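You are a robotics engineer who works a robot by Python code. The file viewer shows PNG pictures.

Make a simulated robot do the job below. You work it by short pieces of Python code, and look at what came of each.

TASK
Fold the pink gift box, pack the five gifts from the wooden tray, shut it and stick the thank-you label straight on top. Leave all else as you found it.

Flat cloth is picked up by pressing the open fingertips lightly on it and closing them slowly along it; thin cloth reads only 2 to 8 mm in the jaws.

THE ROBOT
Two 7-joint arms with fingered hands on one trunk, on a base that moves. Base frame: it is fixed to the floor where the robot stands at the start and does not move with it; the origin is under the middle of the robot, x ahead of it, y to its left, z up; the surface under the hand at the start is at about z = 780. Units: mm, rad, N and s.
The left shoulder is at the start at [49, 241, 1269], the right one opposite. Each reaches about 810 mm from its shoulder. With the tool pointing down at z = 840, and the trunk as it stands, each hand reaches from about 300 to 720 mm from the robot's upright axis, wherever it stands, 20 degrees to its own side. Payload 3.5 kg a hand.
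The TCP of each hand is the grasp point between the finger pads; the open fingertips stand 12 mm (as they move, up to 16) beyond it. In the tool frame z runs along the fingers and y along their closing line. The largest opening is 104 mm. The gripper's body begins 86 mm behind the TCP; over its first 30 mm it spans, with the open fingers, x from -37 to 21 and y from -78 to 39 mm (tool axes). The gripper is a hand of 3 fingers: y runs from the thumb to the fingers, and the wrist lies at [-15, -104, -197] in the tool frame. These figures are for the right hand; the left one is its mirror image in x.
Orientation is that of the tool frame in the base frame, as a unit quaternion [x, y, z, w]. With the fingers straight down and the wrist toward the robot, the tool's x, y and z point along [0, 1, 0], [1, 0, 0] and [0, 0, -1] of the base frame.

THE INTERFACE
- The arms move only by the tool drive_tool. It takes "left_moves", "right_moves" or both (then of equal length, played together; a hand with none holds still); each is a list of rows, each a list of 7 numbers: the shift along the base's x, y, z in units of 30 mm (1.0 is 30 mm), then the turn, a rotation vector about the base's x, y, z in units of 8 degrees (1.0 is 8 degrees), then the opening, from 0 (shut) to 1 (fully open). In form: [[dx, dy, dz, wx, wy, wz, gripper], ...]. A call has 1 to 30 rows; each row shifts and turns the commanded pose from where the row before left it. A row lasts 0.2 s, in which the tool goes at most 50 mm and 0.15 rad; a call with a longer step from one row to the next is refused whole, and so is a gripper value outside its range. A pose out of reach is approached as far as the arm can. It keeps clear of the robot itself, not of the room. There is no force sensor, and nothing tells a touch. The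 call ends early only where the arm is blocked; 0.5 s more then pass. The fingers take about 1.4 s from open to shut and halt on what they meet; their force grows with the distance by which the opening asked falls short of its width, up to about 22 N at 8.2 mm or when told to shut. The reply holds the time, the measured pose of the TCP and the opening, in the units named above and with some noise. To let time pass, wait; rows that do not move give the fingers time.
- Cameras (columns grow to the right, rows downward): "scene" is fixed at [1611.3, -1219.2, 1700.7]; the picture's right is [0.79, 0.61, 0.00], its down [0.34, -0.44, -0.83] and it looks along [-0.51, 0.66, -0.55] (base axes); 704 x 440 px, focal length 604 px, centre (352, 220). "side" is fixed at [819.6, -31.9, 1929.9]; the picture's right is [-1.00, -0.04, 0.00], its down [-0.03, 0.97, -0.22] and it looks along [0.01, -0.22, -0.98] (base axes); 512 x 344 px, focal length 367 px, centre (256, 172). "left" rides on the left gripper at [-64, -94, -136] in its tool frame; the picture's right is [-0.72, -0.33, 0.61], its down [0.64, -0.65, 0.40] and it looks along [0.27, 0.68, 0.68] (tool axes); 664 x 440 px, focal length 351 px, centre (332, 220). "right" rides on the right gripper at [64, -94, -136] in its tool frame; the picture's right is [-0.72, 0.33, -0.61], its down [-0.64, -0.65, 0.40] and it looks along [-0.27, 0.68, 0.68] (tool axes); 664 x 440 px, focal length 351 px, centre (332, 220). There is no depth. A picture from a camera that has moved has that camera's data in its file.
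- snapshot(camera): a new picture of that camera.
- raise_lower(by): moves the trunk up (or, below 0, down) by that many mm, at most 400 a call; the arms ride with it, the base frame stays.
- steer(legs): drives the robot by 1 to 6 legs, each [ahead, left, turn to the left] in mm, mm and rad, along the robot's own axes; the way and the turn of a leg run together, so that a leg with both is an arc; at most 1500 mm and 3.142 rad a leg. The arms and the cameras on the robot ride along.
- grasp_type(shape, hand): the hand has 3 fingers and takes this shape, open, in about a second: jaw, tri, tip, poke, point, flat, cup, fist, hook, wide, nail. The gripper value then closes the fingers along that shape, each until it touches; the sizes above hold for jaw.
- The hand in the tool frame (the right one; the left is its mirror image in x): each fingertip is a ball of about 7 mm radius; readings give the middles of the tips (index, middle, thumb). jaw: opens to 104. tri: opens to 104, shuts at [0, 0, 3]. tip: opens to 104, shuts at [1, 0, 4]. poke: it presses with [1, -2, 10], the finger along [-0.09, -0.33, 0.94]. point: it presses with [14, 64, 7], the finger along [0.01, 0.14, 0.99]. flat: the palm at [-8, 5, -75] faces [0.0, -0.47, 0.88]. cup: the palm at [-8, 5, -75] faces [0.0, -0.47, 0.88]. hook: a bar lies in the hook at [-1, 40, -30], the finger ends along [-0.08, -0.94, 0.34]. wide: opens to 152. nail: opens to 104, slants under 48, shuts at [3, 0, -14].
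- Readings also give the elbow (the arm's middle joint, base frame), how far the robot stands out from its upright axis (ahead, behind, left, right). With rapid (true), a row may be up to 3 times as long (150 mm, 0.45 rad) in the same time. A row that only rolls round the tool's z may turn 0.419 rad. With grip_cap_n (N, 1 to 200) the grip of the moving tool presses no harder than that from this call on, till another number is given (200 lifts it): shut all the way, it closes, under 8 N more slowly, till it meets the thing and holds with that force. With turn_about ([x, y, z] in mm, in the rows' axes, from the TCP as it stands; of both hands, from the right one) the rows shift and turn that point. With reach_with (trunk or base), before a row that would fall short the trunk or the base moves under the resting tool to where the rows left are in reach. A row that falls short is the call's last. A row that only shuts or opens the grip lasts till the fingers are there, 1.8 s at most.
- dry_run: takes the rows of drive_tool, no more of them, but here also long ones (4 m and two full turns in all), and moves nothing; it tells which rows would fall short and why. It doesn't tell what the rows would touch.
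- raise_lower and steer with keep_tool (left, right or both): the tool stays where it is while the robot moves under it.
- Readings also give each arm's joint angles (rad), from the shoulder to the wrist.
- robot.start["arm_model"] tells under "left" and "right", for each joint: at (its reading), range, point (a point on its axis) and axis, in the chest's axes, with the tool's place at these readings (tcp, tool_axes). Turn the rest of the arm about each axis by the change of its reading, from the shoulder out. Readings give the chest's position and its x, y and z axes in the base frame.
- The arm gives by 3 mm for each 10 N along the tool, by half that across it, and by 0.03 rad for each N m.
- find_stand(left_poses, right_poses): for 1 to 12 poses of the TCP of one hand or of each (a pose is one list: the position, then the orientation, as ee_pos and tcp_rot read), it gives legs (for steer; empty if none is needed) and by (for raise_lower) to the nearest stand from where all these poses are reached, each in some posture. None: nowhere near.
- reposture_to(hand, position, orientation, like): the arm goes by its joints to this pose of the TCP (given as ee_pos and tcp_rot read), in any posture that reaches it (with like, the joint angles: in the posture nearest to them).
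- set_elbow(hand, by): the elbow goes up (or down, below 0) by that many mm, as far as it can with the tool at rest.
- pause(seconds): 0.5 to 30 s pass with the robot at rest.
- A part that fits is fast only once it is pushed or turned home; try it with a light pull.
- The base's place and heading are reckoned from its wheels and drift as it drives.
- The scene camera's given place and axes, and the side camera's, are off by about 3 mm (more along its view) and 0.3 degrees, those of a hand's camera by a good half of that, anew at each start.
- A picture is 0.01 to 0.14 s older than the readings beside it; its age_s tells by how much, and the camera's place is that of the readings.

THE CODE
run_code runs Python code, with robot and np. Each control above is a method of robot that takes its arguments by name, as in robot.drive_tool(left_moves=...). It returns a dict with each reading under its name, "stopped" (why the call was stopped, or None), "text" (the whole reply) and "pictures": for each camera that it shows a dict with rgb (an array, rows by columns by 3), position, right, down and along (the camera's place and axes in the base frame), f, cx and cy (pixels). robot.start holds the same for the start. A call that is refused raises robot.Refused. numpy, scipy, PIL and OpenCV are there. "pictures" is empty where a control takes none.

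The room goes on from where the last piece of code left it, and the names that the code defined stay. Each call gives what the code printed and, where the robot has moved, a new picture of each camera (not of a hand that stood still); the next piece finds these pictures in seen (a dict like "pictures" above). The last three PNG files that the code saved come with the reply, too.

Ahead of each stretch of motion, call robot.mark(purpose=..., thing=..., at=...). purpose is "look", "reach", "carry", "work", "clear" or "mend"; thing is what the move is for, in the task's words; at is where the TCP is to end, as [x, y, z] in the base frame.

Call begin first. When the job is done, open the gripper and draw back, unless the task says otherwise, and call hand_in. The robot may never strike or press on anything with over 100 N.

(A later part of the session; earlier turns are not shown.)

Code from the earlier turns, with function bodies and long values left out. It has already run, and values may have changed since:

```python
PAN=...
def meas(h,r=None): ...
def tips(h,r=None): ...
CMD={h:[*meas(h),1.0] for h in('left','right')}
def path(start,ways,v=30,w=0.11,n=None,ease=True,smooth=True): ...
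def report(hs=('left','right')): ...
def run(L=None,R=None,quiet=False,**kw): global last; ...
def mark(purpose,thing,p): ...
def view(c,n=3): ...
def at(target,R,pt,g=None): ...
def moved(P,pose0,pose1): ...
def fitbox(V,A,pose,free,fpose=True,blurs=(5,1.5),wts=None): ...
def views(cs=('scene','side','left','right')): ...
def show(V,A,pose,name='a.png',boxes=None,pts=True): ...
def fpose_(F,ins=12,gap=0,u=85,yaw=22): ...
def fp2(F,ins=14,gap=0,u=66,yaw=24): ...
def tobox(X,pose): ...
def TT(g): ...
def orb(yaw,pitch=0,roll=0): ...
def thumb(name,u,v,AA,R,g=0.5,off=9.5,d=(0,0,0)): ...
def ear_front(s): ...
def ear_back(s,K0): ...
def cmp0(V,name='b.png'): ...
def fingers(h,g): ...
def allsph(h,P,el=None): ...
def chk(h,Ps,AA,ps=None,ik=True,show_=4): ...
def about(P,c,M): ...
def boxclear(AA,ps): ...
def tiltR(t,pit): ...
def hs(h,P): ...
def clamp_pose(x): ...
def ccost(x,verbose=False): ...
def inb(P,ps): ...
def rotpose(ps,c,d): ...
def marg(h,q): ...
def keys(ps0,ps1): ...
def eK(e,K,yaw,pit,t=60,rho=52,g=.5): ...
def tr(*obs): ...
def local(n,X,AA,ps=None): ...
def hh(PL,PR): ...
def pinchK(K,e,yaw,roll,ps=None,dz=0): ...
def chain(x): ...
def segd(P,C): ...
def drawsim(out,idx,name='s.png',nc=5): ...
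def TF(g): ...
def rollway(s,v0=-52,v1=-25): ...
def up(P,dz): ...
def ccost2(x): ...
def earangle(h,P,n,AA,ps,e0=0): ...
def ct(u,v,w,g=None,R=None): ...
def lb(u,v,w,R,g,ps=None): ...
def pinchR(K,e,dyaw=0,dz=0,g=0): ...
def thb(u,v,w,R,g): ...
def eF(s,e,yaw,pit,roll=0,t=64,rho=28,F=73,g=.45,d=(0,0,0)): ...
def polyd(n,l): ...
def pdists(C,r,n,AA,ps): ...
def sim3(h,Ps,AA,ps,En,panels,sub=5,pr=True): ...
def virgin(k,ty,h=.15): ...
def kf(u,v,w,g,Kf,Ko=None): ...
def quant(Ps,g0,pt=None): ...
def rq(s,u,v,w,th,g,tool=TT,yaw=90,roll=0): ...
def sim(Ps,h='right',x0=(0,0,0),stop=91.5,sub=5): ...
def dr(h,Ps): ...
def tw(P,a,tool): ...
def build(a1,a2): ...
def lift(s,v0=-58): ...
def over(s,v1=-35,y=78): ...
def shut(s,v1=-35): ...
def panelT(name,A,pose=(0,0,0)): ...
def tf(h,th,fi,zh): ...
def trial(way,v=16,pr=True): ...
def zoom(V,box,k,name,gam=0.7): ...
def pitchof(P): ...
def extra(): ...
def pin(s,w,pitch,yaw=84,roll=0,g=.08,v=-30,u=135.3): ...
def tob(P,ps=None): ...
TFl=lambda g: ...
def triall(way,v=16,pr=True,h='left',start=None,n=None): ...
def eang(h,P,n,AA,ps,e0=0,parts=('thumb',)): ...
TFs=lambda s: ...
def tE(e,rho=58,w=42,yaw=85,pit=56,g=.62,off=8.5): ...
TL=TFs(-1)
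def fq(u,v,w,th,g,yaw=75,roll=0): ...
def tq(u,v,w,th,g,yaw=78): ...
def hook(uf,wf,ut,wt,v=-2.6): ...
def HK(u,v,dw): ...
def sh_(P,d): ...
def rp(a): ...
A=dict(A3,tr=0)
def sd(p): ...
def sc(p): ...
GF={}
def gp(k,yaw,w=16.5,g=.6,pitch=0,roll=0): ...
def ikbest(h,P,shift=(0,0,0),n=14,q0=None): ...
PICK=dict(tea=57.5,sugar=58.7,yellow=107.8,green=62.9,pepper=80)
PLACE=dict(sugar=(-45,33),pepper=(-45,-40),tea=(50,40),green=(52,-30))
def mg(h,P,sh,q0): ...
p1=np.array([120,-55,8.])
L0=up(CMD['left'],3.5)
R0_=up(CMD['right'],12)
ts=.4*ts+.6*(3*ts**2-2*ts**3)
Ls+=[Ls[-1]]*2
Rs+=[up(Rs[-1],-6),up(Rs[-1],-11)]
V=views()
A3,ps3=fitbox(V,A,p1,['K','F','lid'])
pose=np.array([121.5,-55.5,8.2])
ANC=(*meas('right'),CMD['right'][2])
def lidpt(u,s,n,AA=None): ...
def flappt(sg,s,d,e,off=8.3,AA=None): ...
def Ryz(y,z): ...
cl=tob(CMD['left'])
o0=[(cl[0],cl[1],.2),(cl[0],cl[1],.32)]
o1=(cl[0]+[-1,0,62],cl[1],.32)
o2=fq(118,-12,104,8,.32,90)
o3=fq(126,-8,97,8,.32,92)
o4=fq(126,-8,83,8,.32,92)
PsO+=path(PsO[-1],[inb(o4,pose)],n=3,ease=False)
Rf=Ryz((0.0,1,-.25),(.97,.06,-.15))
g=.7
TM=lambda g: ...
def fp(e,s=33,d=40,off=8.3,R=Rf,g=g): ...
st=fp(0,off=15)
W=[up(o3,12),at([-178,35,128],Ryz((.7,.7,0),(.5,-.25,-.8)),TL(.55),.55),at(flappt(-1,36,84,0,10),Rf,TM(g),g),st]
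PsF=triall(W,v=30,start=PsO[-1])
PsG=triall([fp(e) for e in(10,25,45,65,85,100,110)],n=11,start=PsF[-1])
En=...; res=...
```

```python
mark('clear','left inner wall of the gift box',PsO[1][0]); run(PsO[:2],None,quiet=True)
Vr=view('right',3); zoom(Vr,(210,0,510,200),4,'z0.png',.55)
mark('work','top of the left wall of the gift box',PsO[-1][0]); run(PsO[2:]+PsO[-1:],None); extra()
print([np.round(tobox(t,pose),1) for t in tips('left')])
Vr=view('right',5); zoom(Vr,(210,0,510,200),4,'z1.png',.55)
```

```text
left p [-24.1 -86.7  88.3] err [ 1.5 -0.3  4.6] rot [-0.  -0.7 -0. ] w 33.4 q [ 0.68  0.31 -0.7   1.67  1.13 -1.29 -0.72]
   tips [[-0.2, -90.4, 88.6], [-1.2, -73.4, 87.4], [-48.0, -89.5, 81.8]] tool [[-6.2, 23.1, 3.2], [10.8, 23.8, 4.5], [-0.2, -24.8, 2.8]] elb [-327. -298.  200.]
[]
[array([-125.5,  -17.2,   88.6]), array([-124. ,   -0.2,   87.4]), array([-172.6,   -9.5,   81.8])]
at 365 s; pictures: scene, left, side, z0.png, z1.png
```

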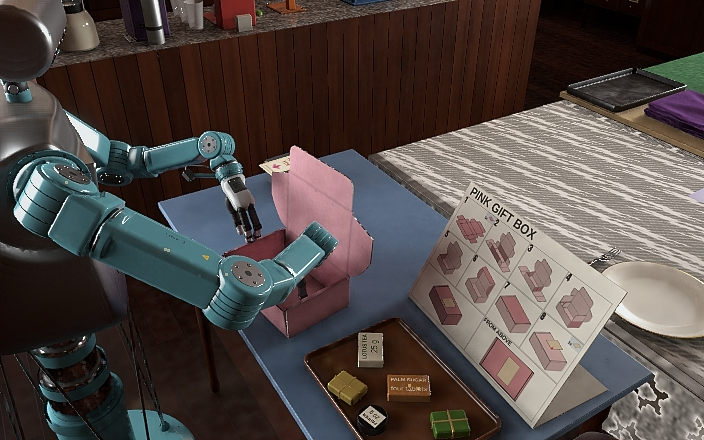

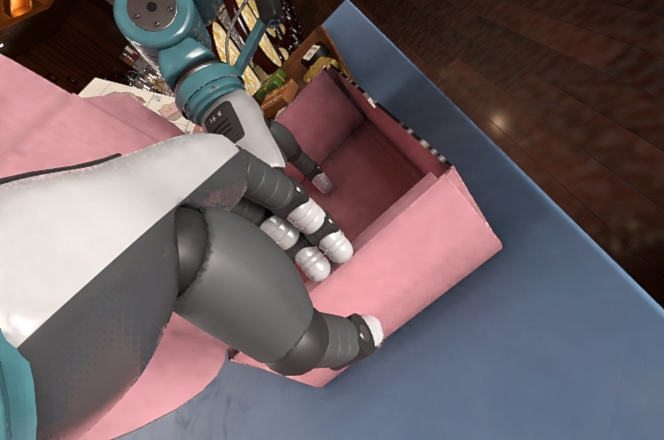

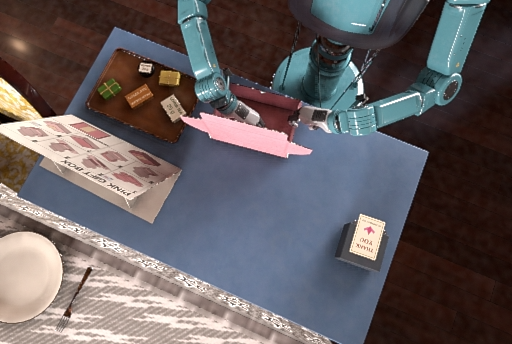

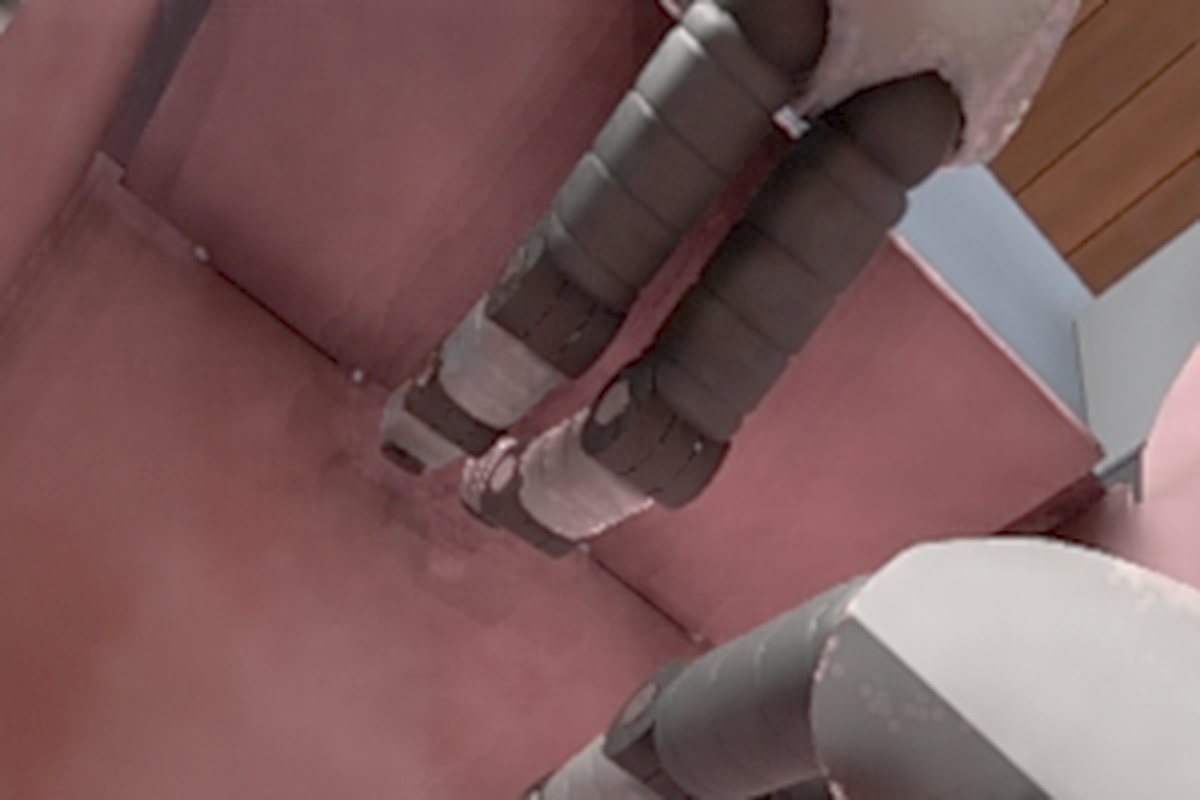

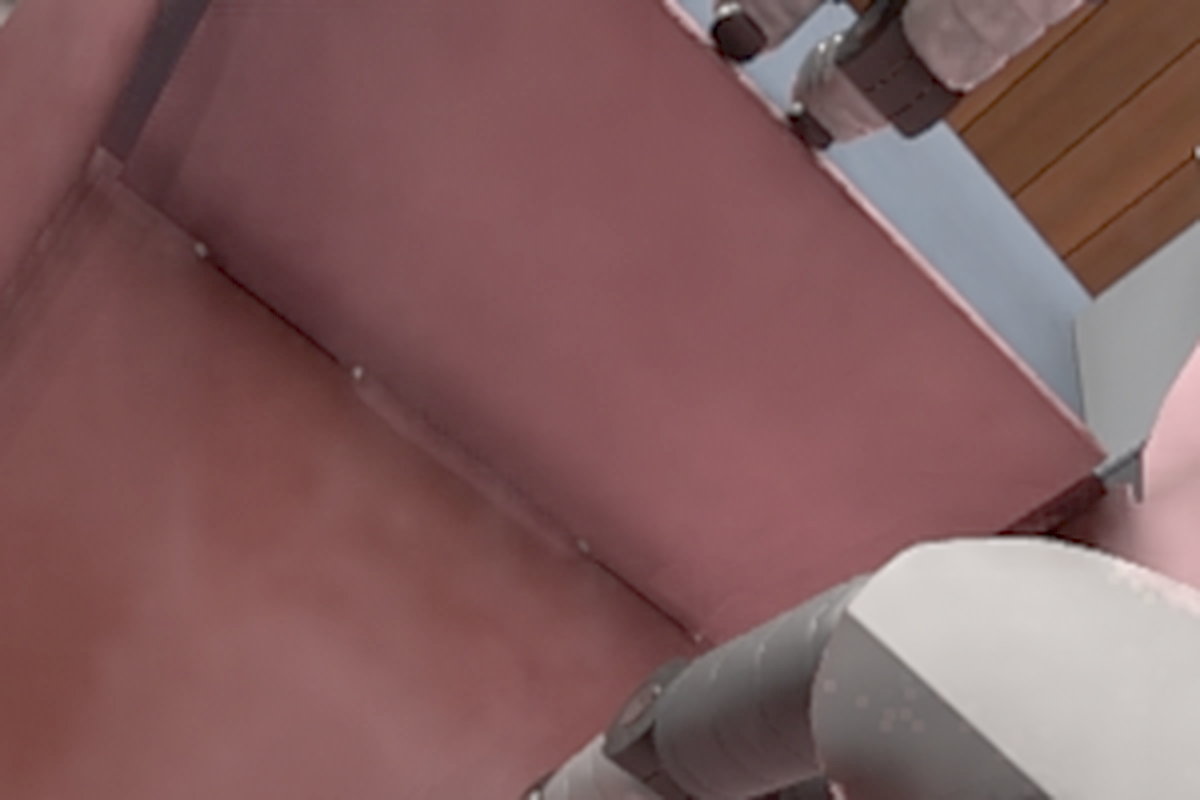

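```python
W=[up(o3,12),at([-184,35,128],Ryz((.7,.7,0),(.5,-.25,-.8)),TL(.55),.55),at(flappt(-1,36,92,0,12),Rf,TM(g),g),st]
PsF=quant(path(CMD['left'],[inb(P,pose) for P in W],v=34,w=.135,ease=False),CMD['left'][2]); chk('left',PsF[1:],A,show_=2); print(len(PsF),dr('left',PsF))
mark('reach','left dust flap of the gift box',PsF[-1][0]); run(PsF,None,quiet=True)
PsG=triall([fp(e) for e in(10,25,45,65,85,100,110)],n=11,pr=False)
mark('work','left dust flap of the gift box',PsG[4][0]); run(PsG[:5],None)
V=views(); A3,ps3=fitbox(V,dict(A,dL=43,lid=6),pose,['lid','dL'])
show(V,A3,ps3,boxes={'scene':(130,70,450,390),'side':(130,10,380,260)})
```

```text
chk left 18 ikerr 0 [('fing', 'dL', 7, '@17'), ('fing', 'rL', 26, '@0'), ('palm', 'dL', 26, '@17'), ('fing', 'IL', 29, '@0')]
19 every row is in reach
left p [-33.9 -47.4 135.8] err [-2.6 -0.2  0.7] rot [ 0.4 -0.1  0.1] w 73.6 q [ 0.11  0.21 -0.35  1.87  0.8  -0.57  1.06]
   tips [[-40.7, -2.8, 131.3], [-42.3, -5.1, 115.3], [-20.7, -87.9, 144.4]] tool [[-6.2, 44.8, 3.2], [10.0, 46.5, 3.5], [0.6, -43.4, 3.2]] elb [-302. -447.  142.]
pose [123.8 -55.8   9.4] {'K': 84.5, 'lid': 9.1, 'F': 85.5, 'tuck': 0.7, 'eFL': 90.0, 'eFR': 90.0, 'eKR': 90.0, 'eKL': 90.0, 'dL': 18.0, 'dR': 0.0, 'SR': 90.0, 'tl': 0.0, 'rR': 85.0, 'IR': 95.0, 'SL': 90.0, 'tr': 0.0, 'rL': 85.0, 'IL': 95.0}
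at 371 s; pictures: scene, left, side, a.png, l.png, r.png
```

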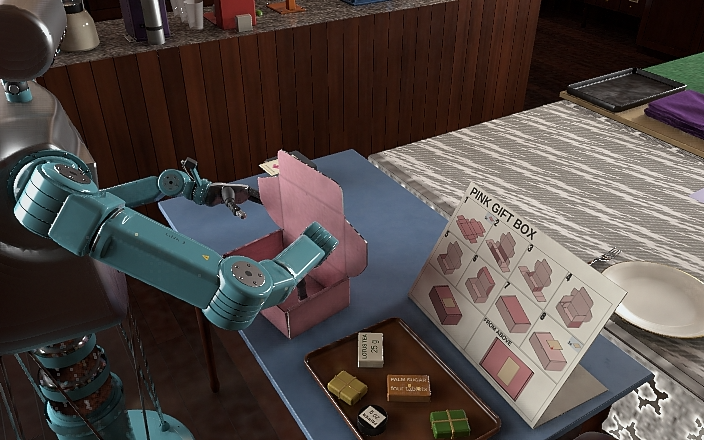

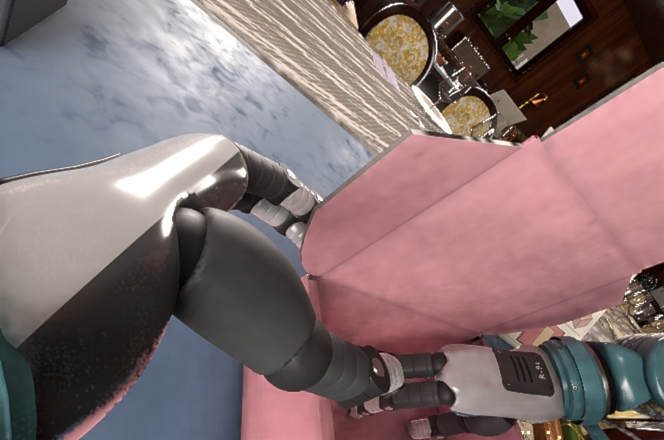

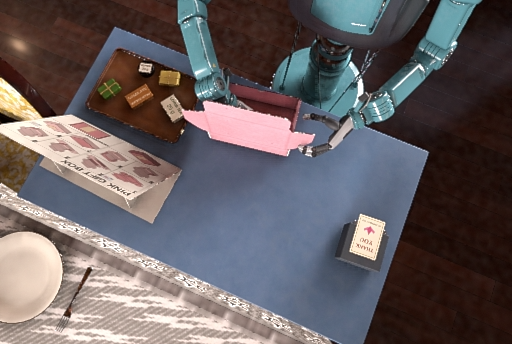

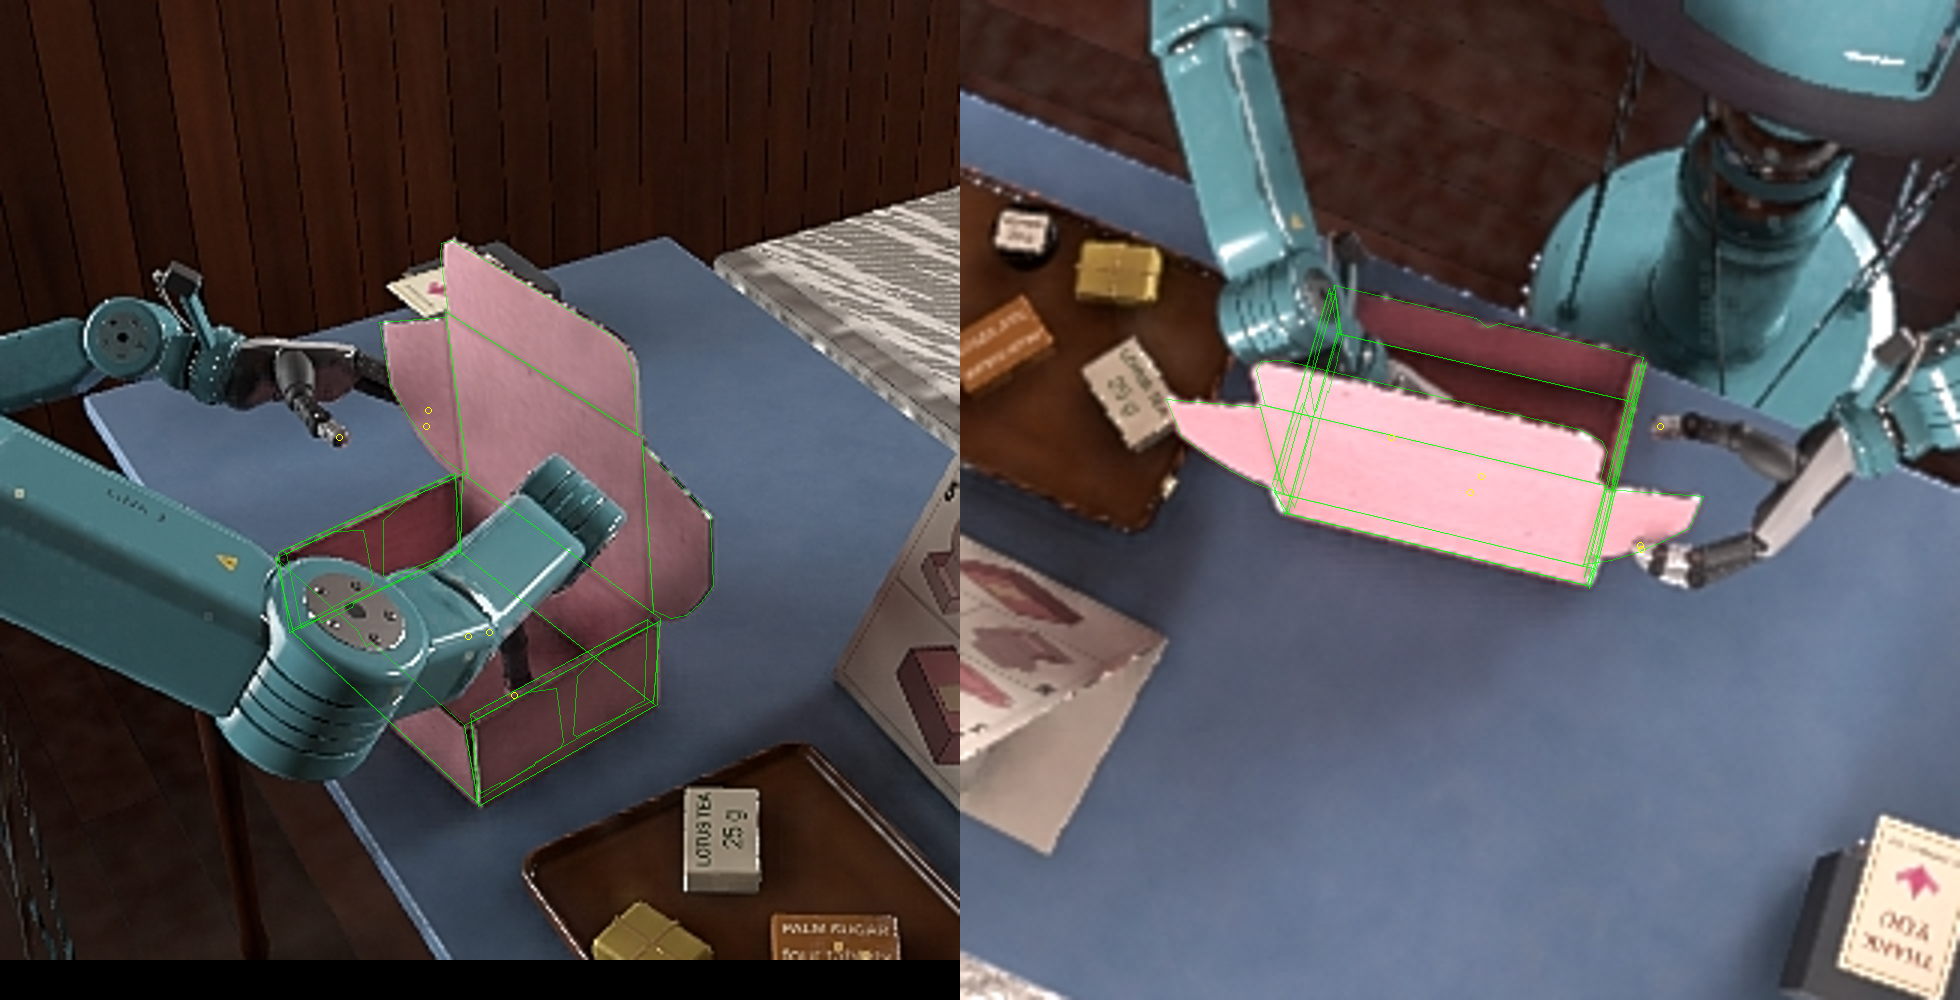

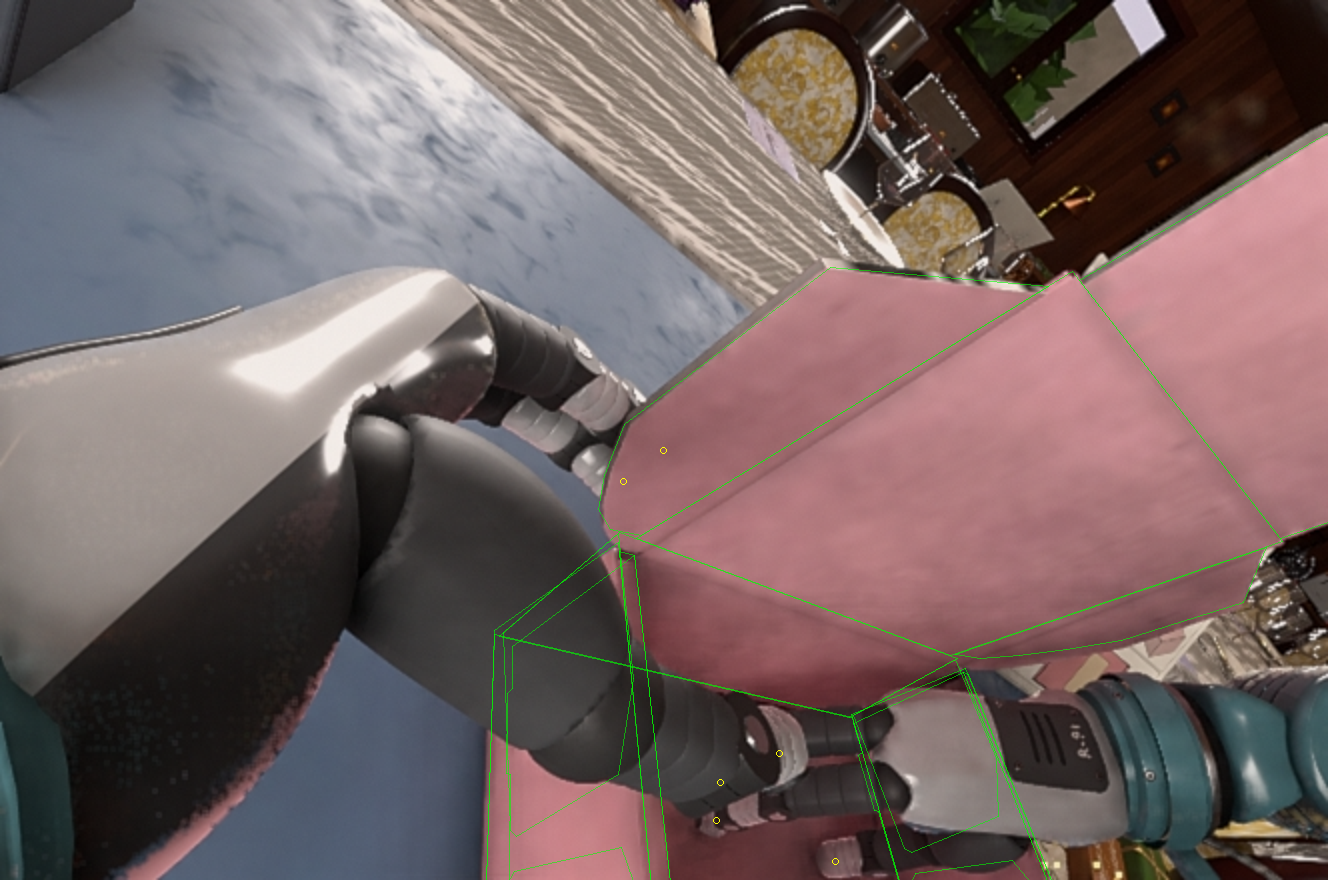

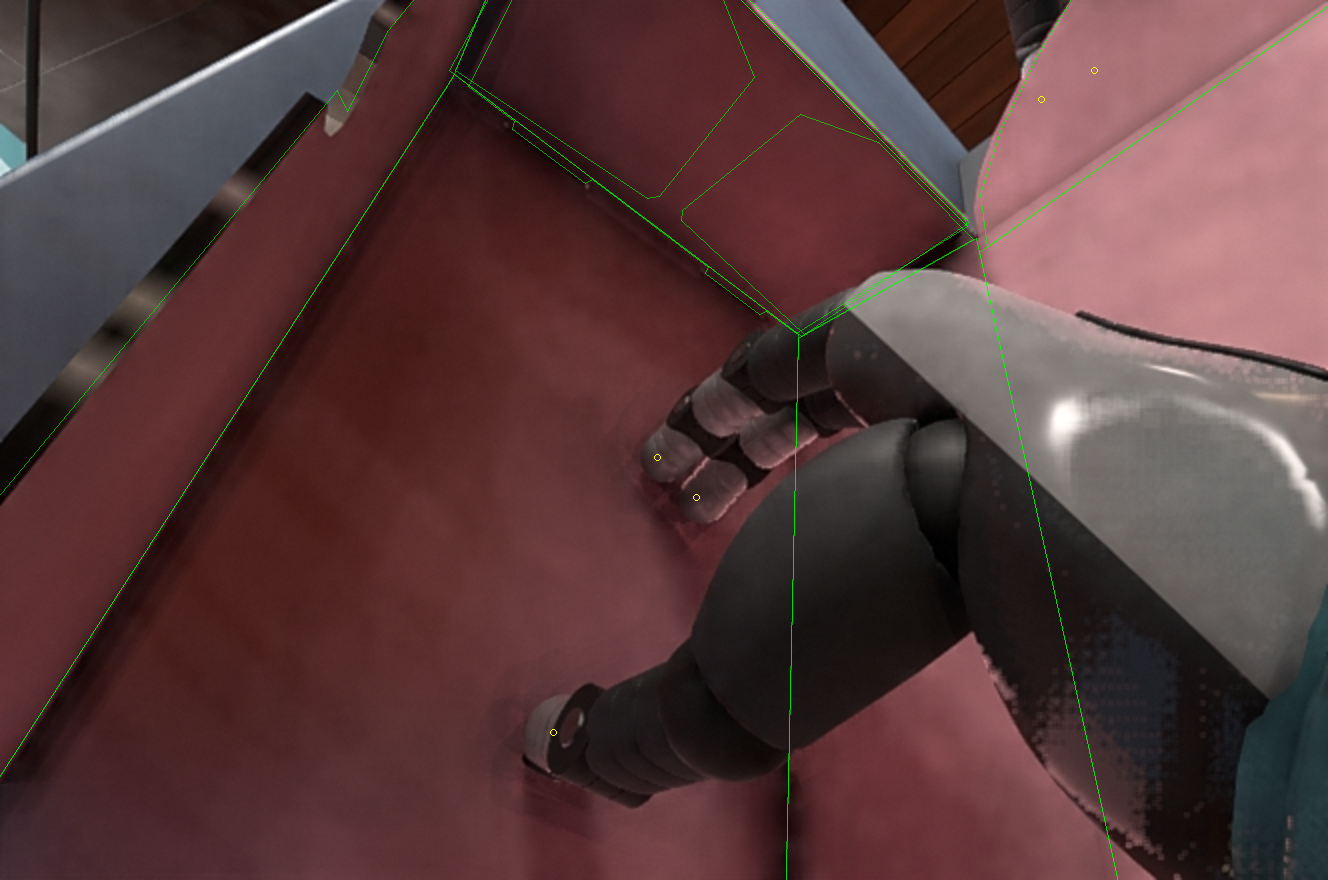

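```python
A3,ps3=fitbox(V,dict(A3,K=88,lid=4),ps3,['K','lid','dL'])
for t in tips('left')[:2]: print(local('dL',t,A3,ps3).round(1))
print([np.round(tobox(t,ps3),1) for t in tips('left')])
k,C,r=hs('right',ANC); print(pdists(C,r,'lid',A3,ps3)[0].min(),pdists(C,r,'dR',A3,ps3)[0].min())
```

```text
pose [124.5 -55.4   9.3] {'K': 89.1, 'lid': 2.7, 'F': 85.5, 'tuck': 0.7, 'eFL': 90.0, 'eFR': 90.0, 'eKR': 90.0, 'eKL': 90.0, 'dL': 15.5, 'dR': 0.0, 'SR': 90.0, 'tl': 0.0, 'rR': 85.0, 'IR': 95.0, 'SL': 90.0, 'tr': 0.0, 'rL': 85.0, 'IL': 95.0}
[-153.8  211.9   -7.6]
[-156.5  196.    -5.7]
[array([-154.5,   78.7,  131.3]), array([-156.6,   76.6,  115.3]), array([-148.6,   -8.6,  144.4])]
30.212387962273148 29.946897997338816
at 371 s; pictures: none, as the robot has not moved
```

```python
pose=np.array([124,-55.5,9.2]); Af=dict(A3,K=90,lid=4)
def fp2(e,K=90,lid=4,s=35,d=40,off=6.5): return at(flappt(-1,s,d,e,off,dict(Af,K=K,lid=lid)),Rf,TM(g),g)
PsG=triall([fp2(30,lid=6),fp2(48,lid=6),fp2(66,lid=5),fp2(85,lid=2),fp2(100,K=88,lid=0),fp2(110,K=87,lid=0)],n=9,pr=False)
mark('work','left dust flap of the gift box',PsG[-1][0]); run(PsG,None)
V=views(); A3,ps3=fitbox(V,dict(Af,dL=105,lid=2),pose,['K','lid','dL'])
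show(V,A3,ps3,boxes={'scene':(130,70,450,390),'side':(130,10,380,260)})
```

```text
left p [ 13.5 -65.6 138.4] err [-2.3 -0.7  0.9] rot [ 0.1 -0.   0.3] w 72.2 q [ 0.09  0.15 -0.48  1.92  0.48 -0.54  1.31]
   tips [[5.8, -21.2, 133.7], [5.4, -26.9, 117.7], [27.6, -105.8, 147.2]] tool [[-6.2, 44.8, 3.2], [10.7, 43.1, 4.0], [0.6, -43.4, 3.2]] elb [-282. -456.  136.]
pose [125.1 -53.8   8.2] {'K': 84.4, 'lid': 1.3, 'F': 85.5, 'tuck': 0.7, 'eFL': 90.0, 'eFR': 90.0, 'eKR': 90.0, 'eKL': 90.0, 'dL': 110.4, 'dR': 0.0, 'SR': 90.0, 'tl': 0.0, 'rR': 85.0, 'IR': 95.0, 'SL': 90.0, 'tr': 0.0, 'rL': 85.0, 'IL': 95.0}
at 373 s; pictures: scene, left, side, a.png, l.png, r.png
```

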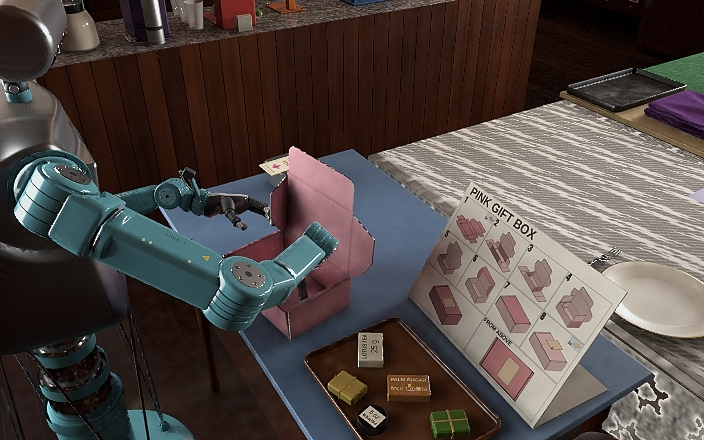

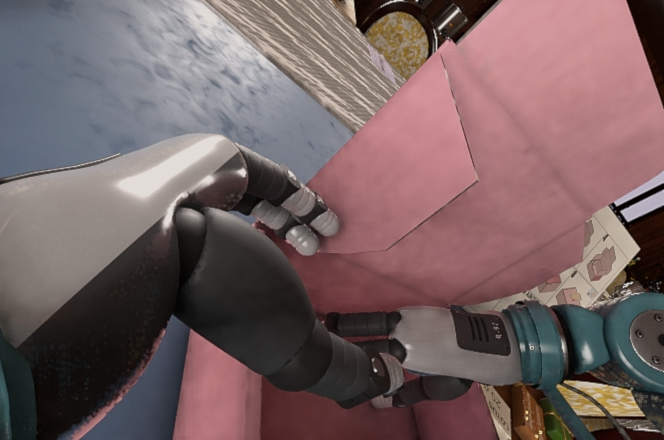

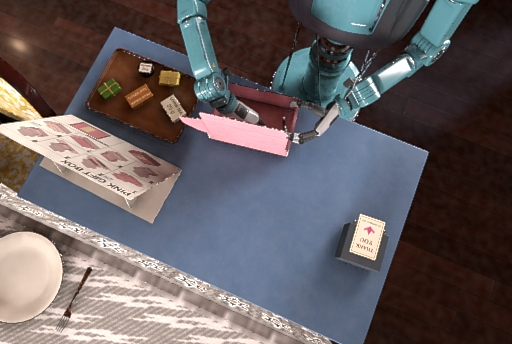

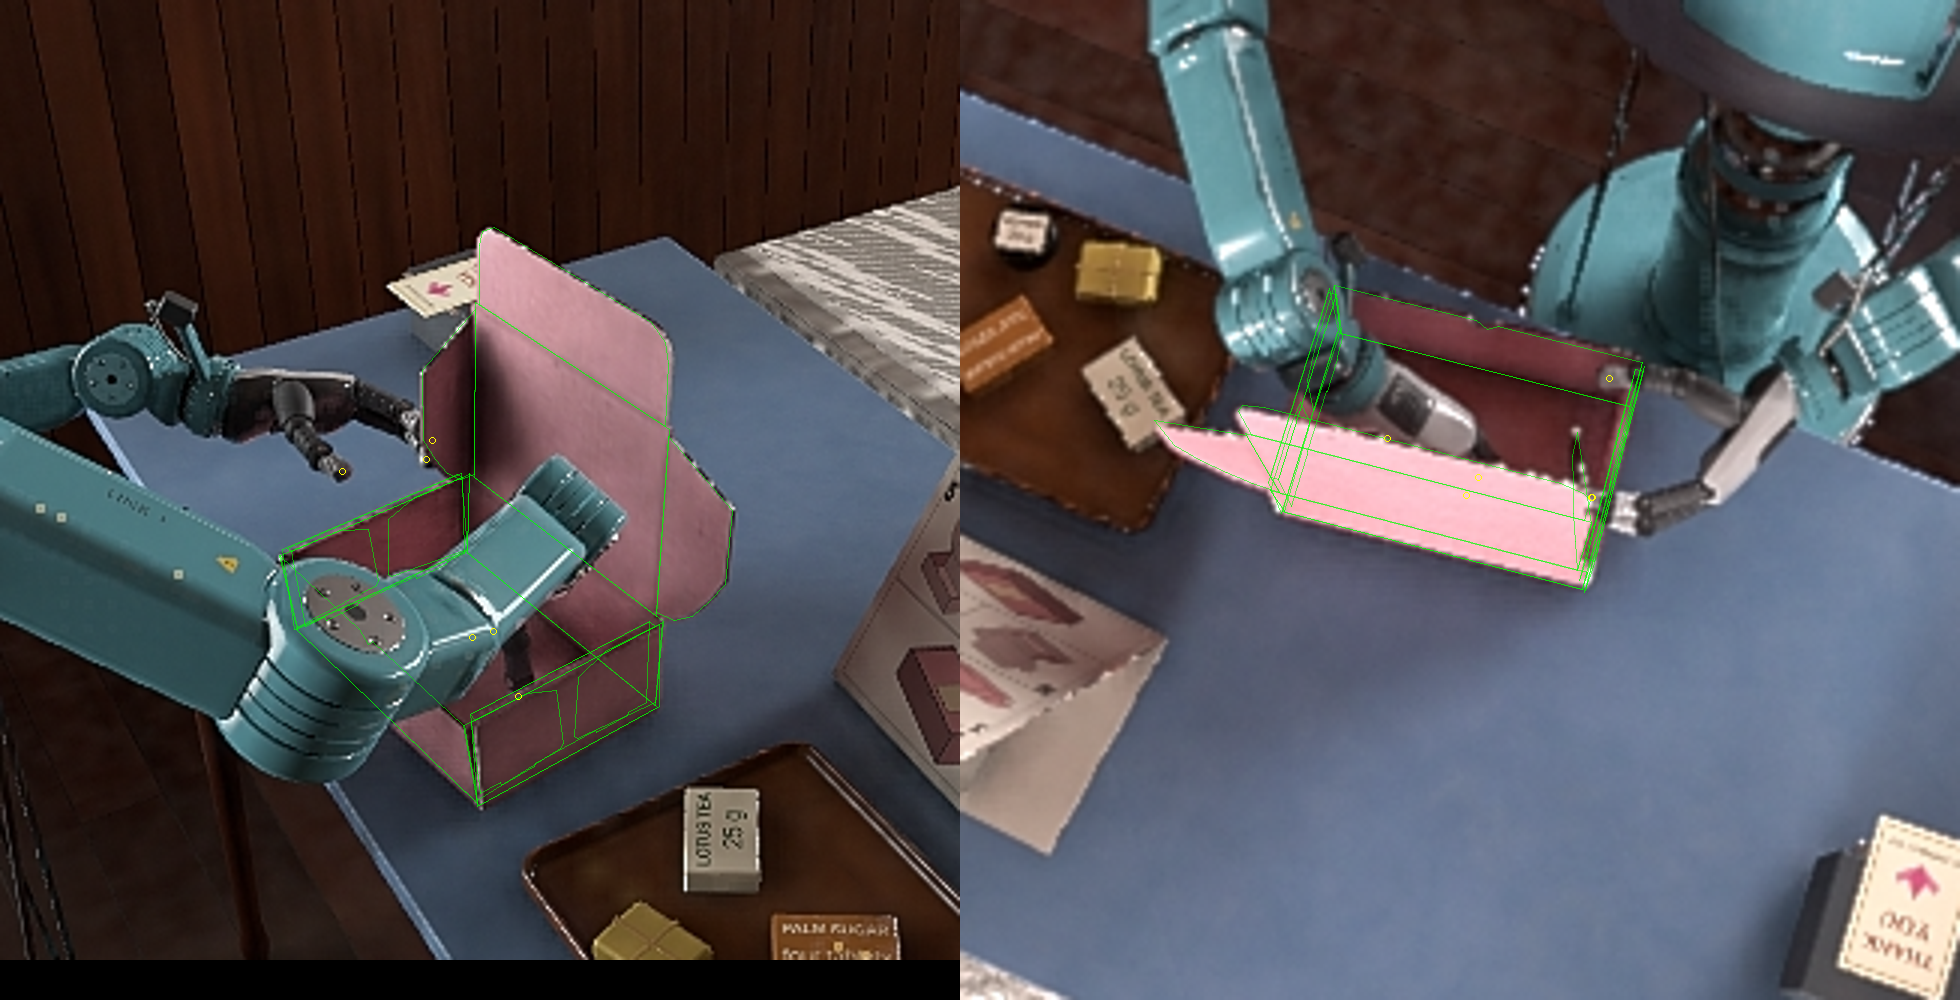

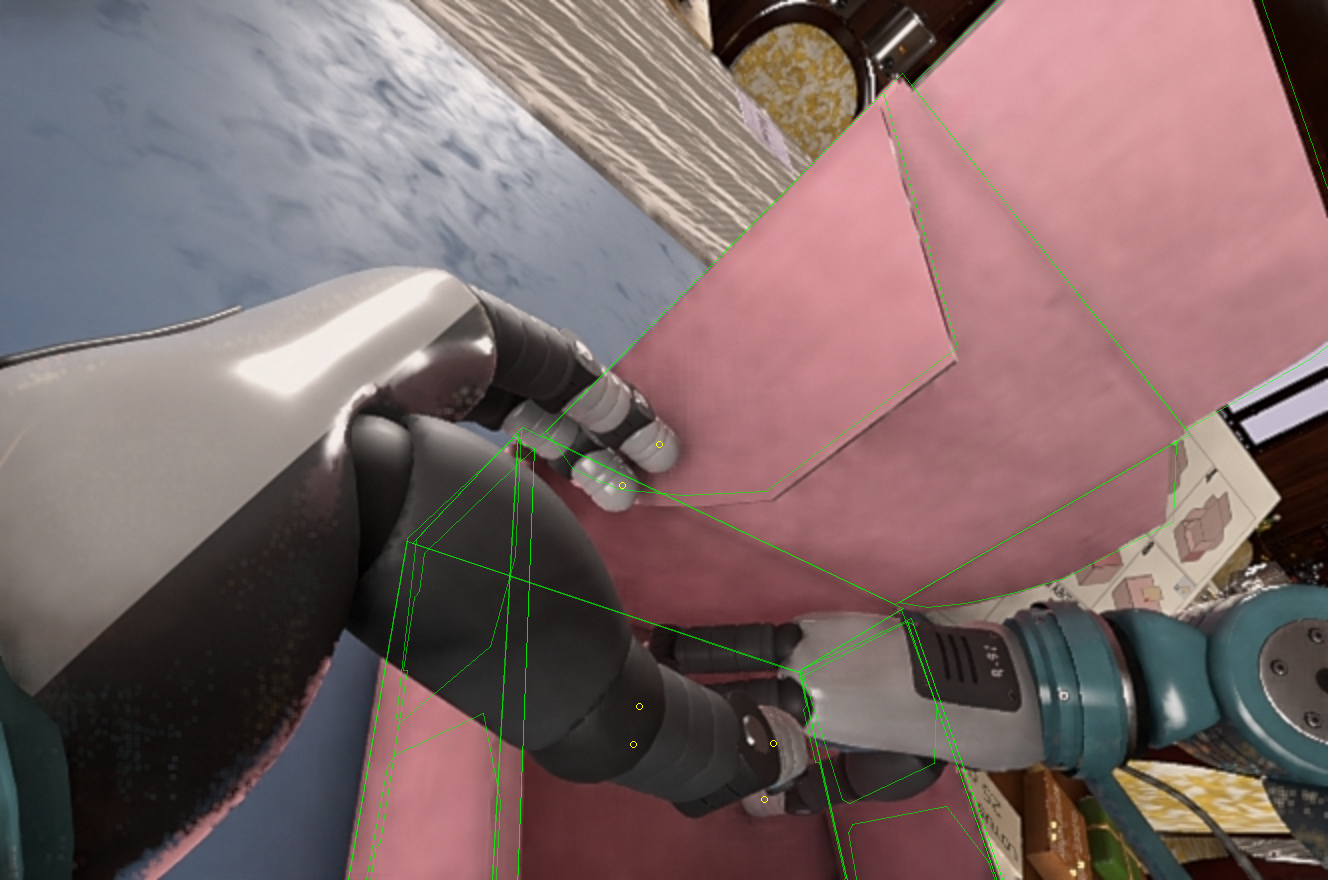

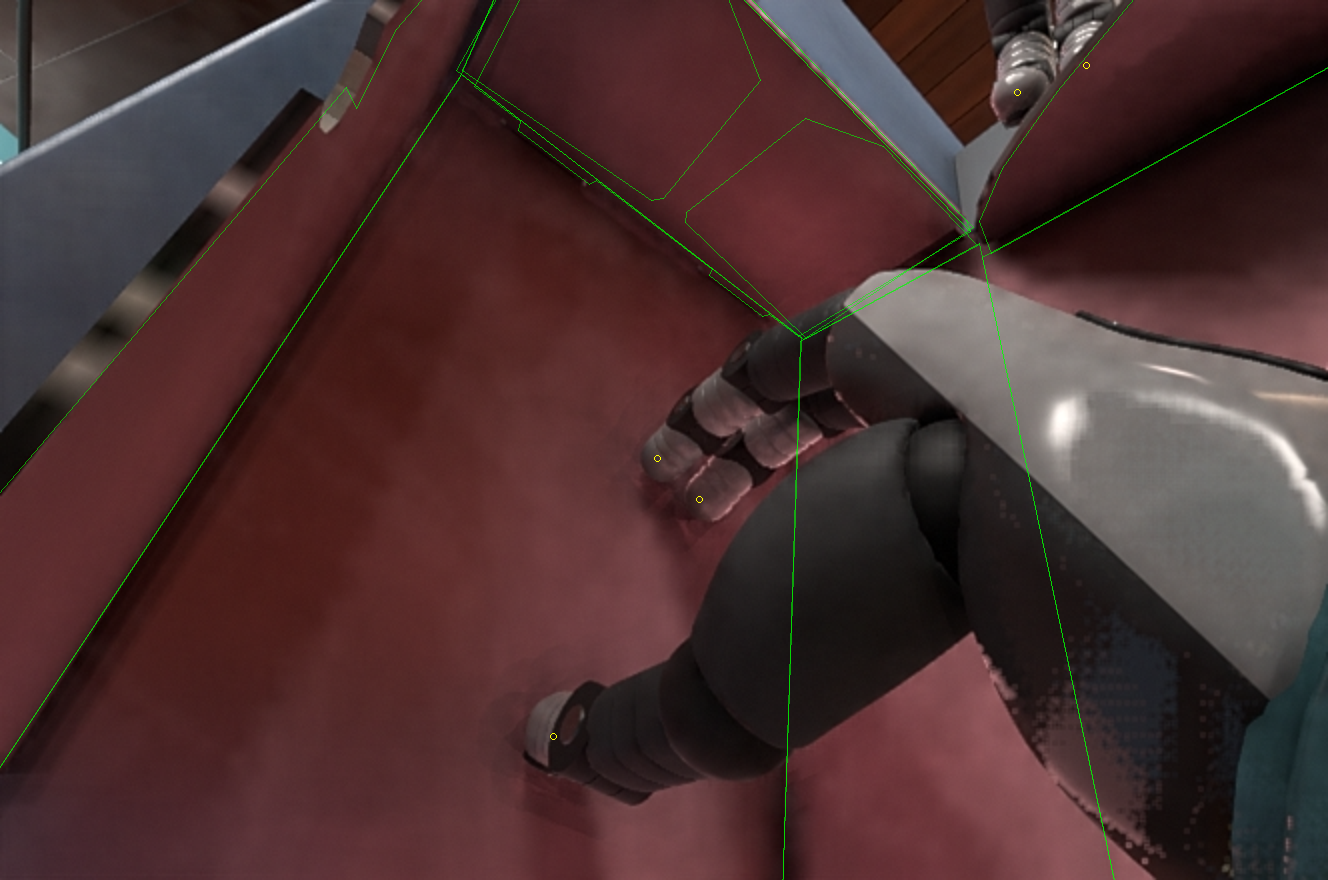

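```python
print(PAN.keys()); print(A3,ps3,A,pose); print(GF); print(PICK,PLACE); print(Af)
V=views()
show(V,A3,ps3,boxes={'scene':(130,70,450,390),'side':(130,10,380,260)})
report()
```

```text
dict_keys(['base', 'F', 'K', 'lid', 'tuck', 'eFR', 'eKR', 'SR', 'rR', 'IR', 'dR', 'eFL', 'eKL', 'SL', 'rL', 'IL', 'dL'])
{'K': np.float64(84.40527650624057), 'lid': np.float64(1.3061851266821658), 'F': 85.5, 'tuck': np.float64(0.6575111757677536), 'eFL': 90, 'eFR': 90, 'eKR': 90, 'eKL': 90, 'dL': np.float64(110.4486124023605), 'dR': 0, 'SR': 90, 'tl': 0, 'rR': 85, 'IR': 95, 'SL': 90, 'tr': 0, 'rL': 85, 'IL': 95} [125.08 -53.77   8.25] {'K': 84.5, 'lid': 0.5, 'F': 85.5, 'tuck': np.float64(0.6575111757677536), 'eFL': 90, 'eFR': 90, 'eKR': 90, 'eKL': 90, 'dL': 1, 'dR': 0, 'SR': 90, 'tl': 0, 'rR': 85, 'IR': 95, 'SL': 90, 'tr': 0, 'rL': 85, 'IL': 95} [124.  -55.5   9.2]
{'tea': {'c': array([389.98,   6.07,  23.86]), 'L': np.float64(78.7907680540518), 'W': np.float64(51.276378580248966), 'ang': np.float64(147.50064406712247)}, 'sugar': {'c': array([512.53,  12.54,  23.  ]), 'L': np.float64(80.98236364322422), 'W': np.float64(50.11059639322509), 'ang': np.float64(58.69741080076624)}, 'yellow': {'c': array([451.17, -87.05,  21.68]), 'L': np.float64(61.61398150820893), 'W': np.float64(45.74193207076643), 'ang': np.float64(17.81851057467372)}, 'green': {'c': array([617.25,  27.98,  22.54]), 'L': np.float64(62.85904155619304), 'W': np.float64(46.913489979737456), 'ang': np.float64(62.93086164510257)}, 'pepper': {'c': array([538.31, -86.11,  23.59]), 'L': np.float64(38.787665600319926), 'W': np.float64(31.27238467663312), 'ang': np.float64(16.018528903229555)}}
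{'tea': 57.5, 'sugar': 58.7, 'yellow': 107.8, 'green': 62.9, 'pepper': 80} {'sugar': (-45, 33), 'pepper': (-45, -40), 'tea': (50, 40), 'green': (52, -30)}
{'K': 90, 'lid': 4, 'F': 85.5, 'tuck': np.float64(0.6575111757677536), 'eFL': 90, 'eFR': 90, 'eKR': 90, 'eKL': 90, 'dL': np.float64(15.509191992645954), 'dR': 0, 'SR': 90, 'tl': 0, 'rR': 85, 'IR': 95, 'SL': 90, 'tr': 0, 'rL': 85, 'IL': 95}
left p [ 13.5 -65.6 138.4] err [-2.3 -0.7  0.9] rot [ 0.1 -0.   0.3] w 72.2 q [ 0.09  0.15 -0.48  1.92  0.48 -0.54  1.31]
   tips [[5.8, -21.2, 133.7], [5.4, -26.9, 117.7], [27.6, -105.8, 147.2]] tool [[-6.2, 44.8, 3.2], [10.7, 43.1, 4.0], [0.6, -43.4, 3.2]] elb [-282. -456.  136.]
right p [143.6 -39.9  13.9] err [0.7 3.2 5.9] rot [ 0.3  0.4 -0.1] w 64.7 q [ 1.01  0.68 -1.26  1.37 -1.48  0.93  2.09]
   tips [[102.8, -42.0, 10.5], [105.6, -24.6, 10.5], [184.5, -43.6, 11.0]] tool [[6.0, 40.3, 3.7], [-11.6, 39.3, 3.7], [-0.3, -41.1, 2.6]] elb [ 396. -262.  287.]
at 373 s; pictures: a.png, l.png, r.png
```

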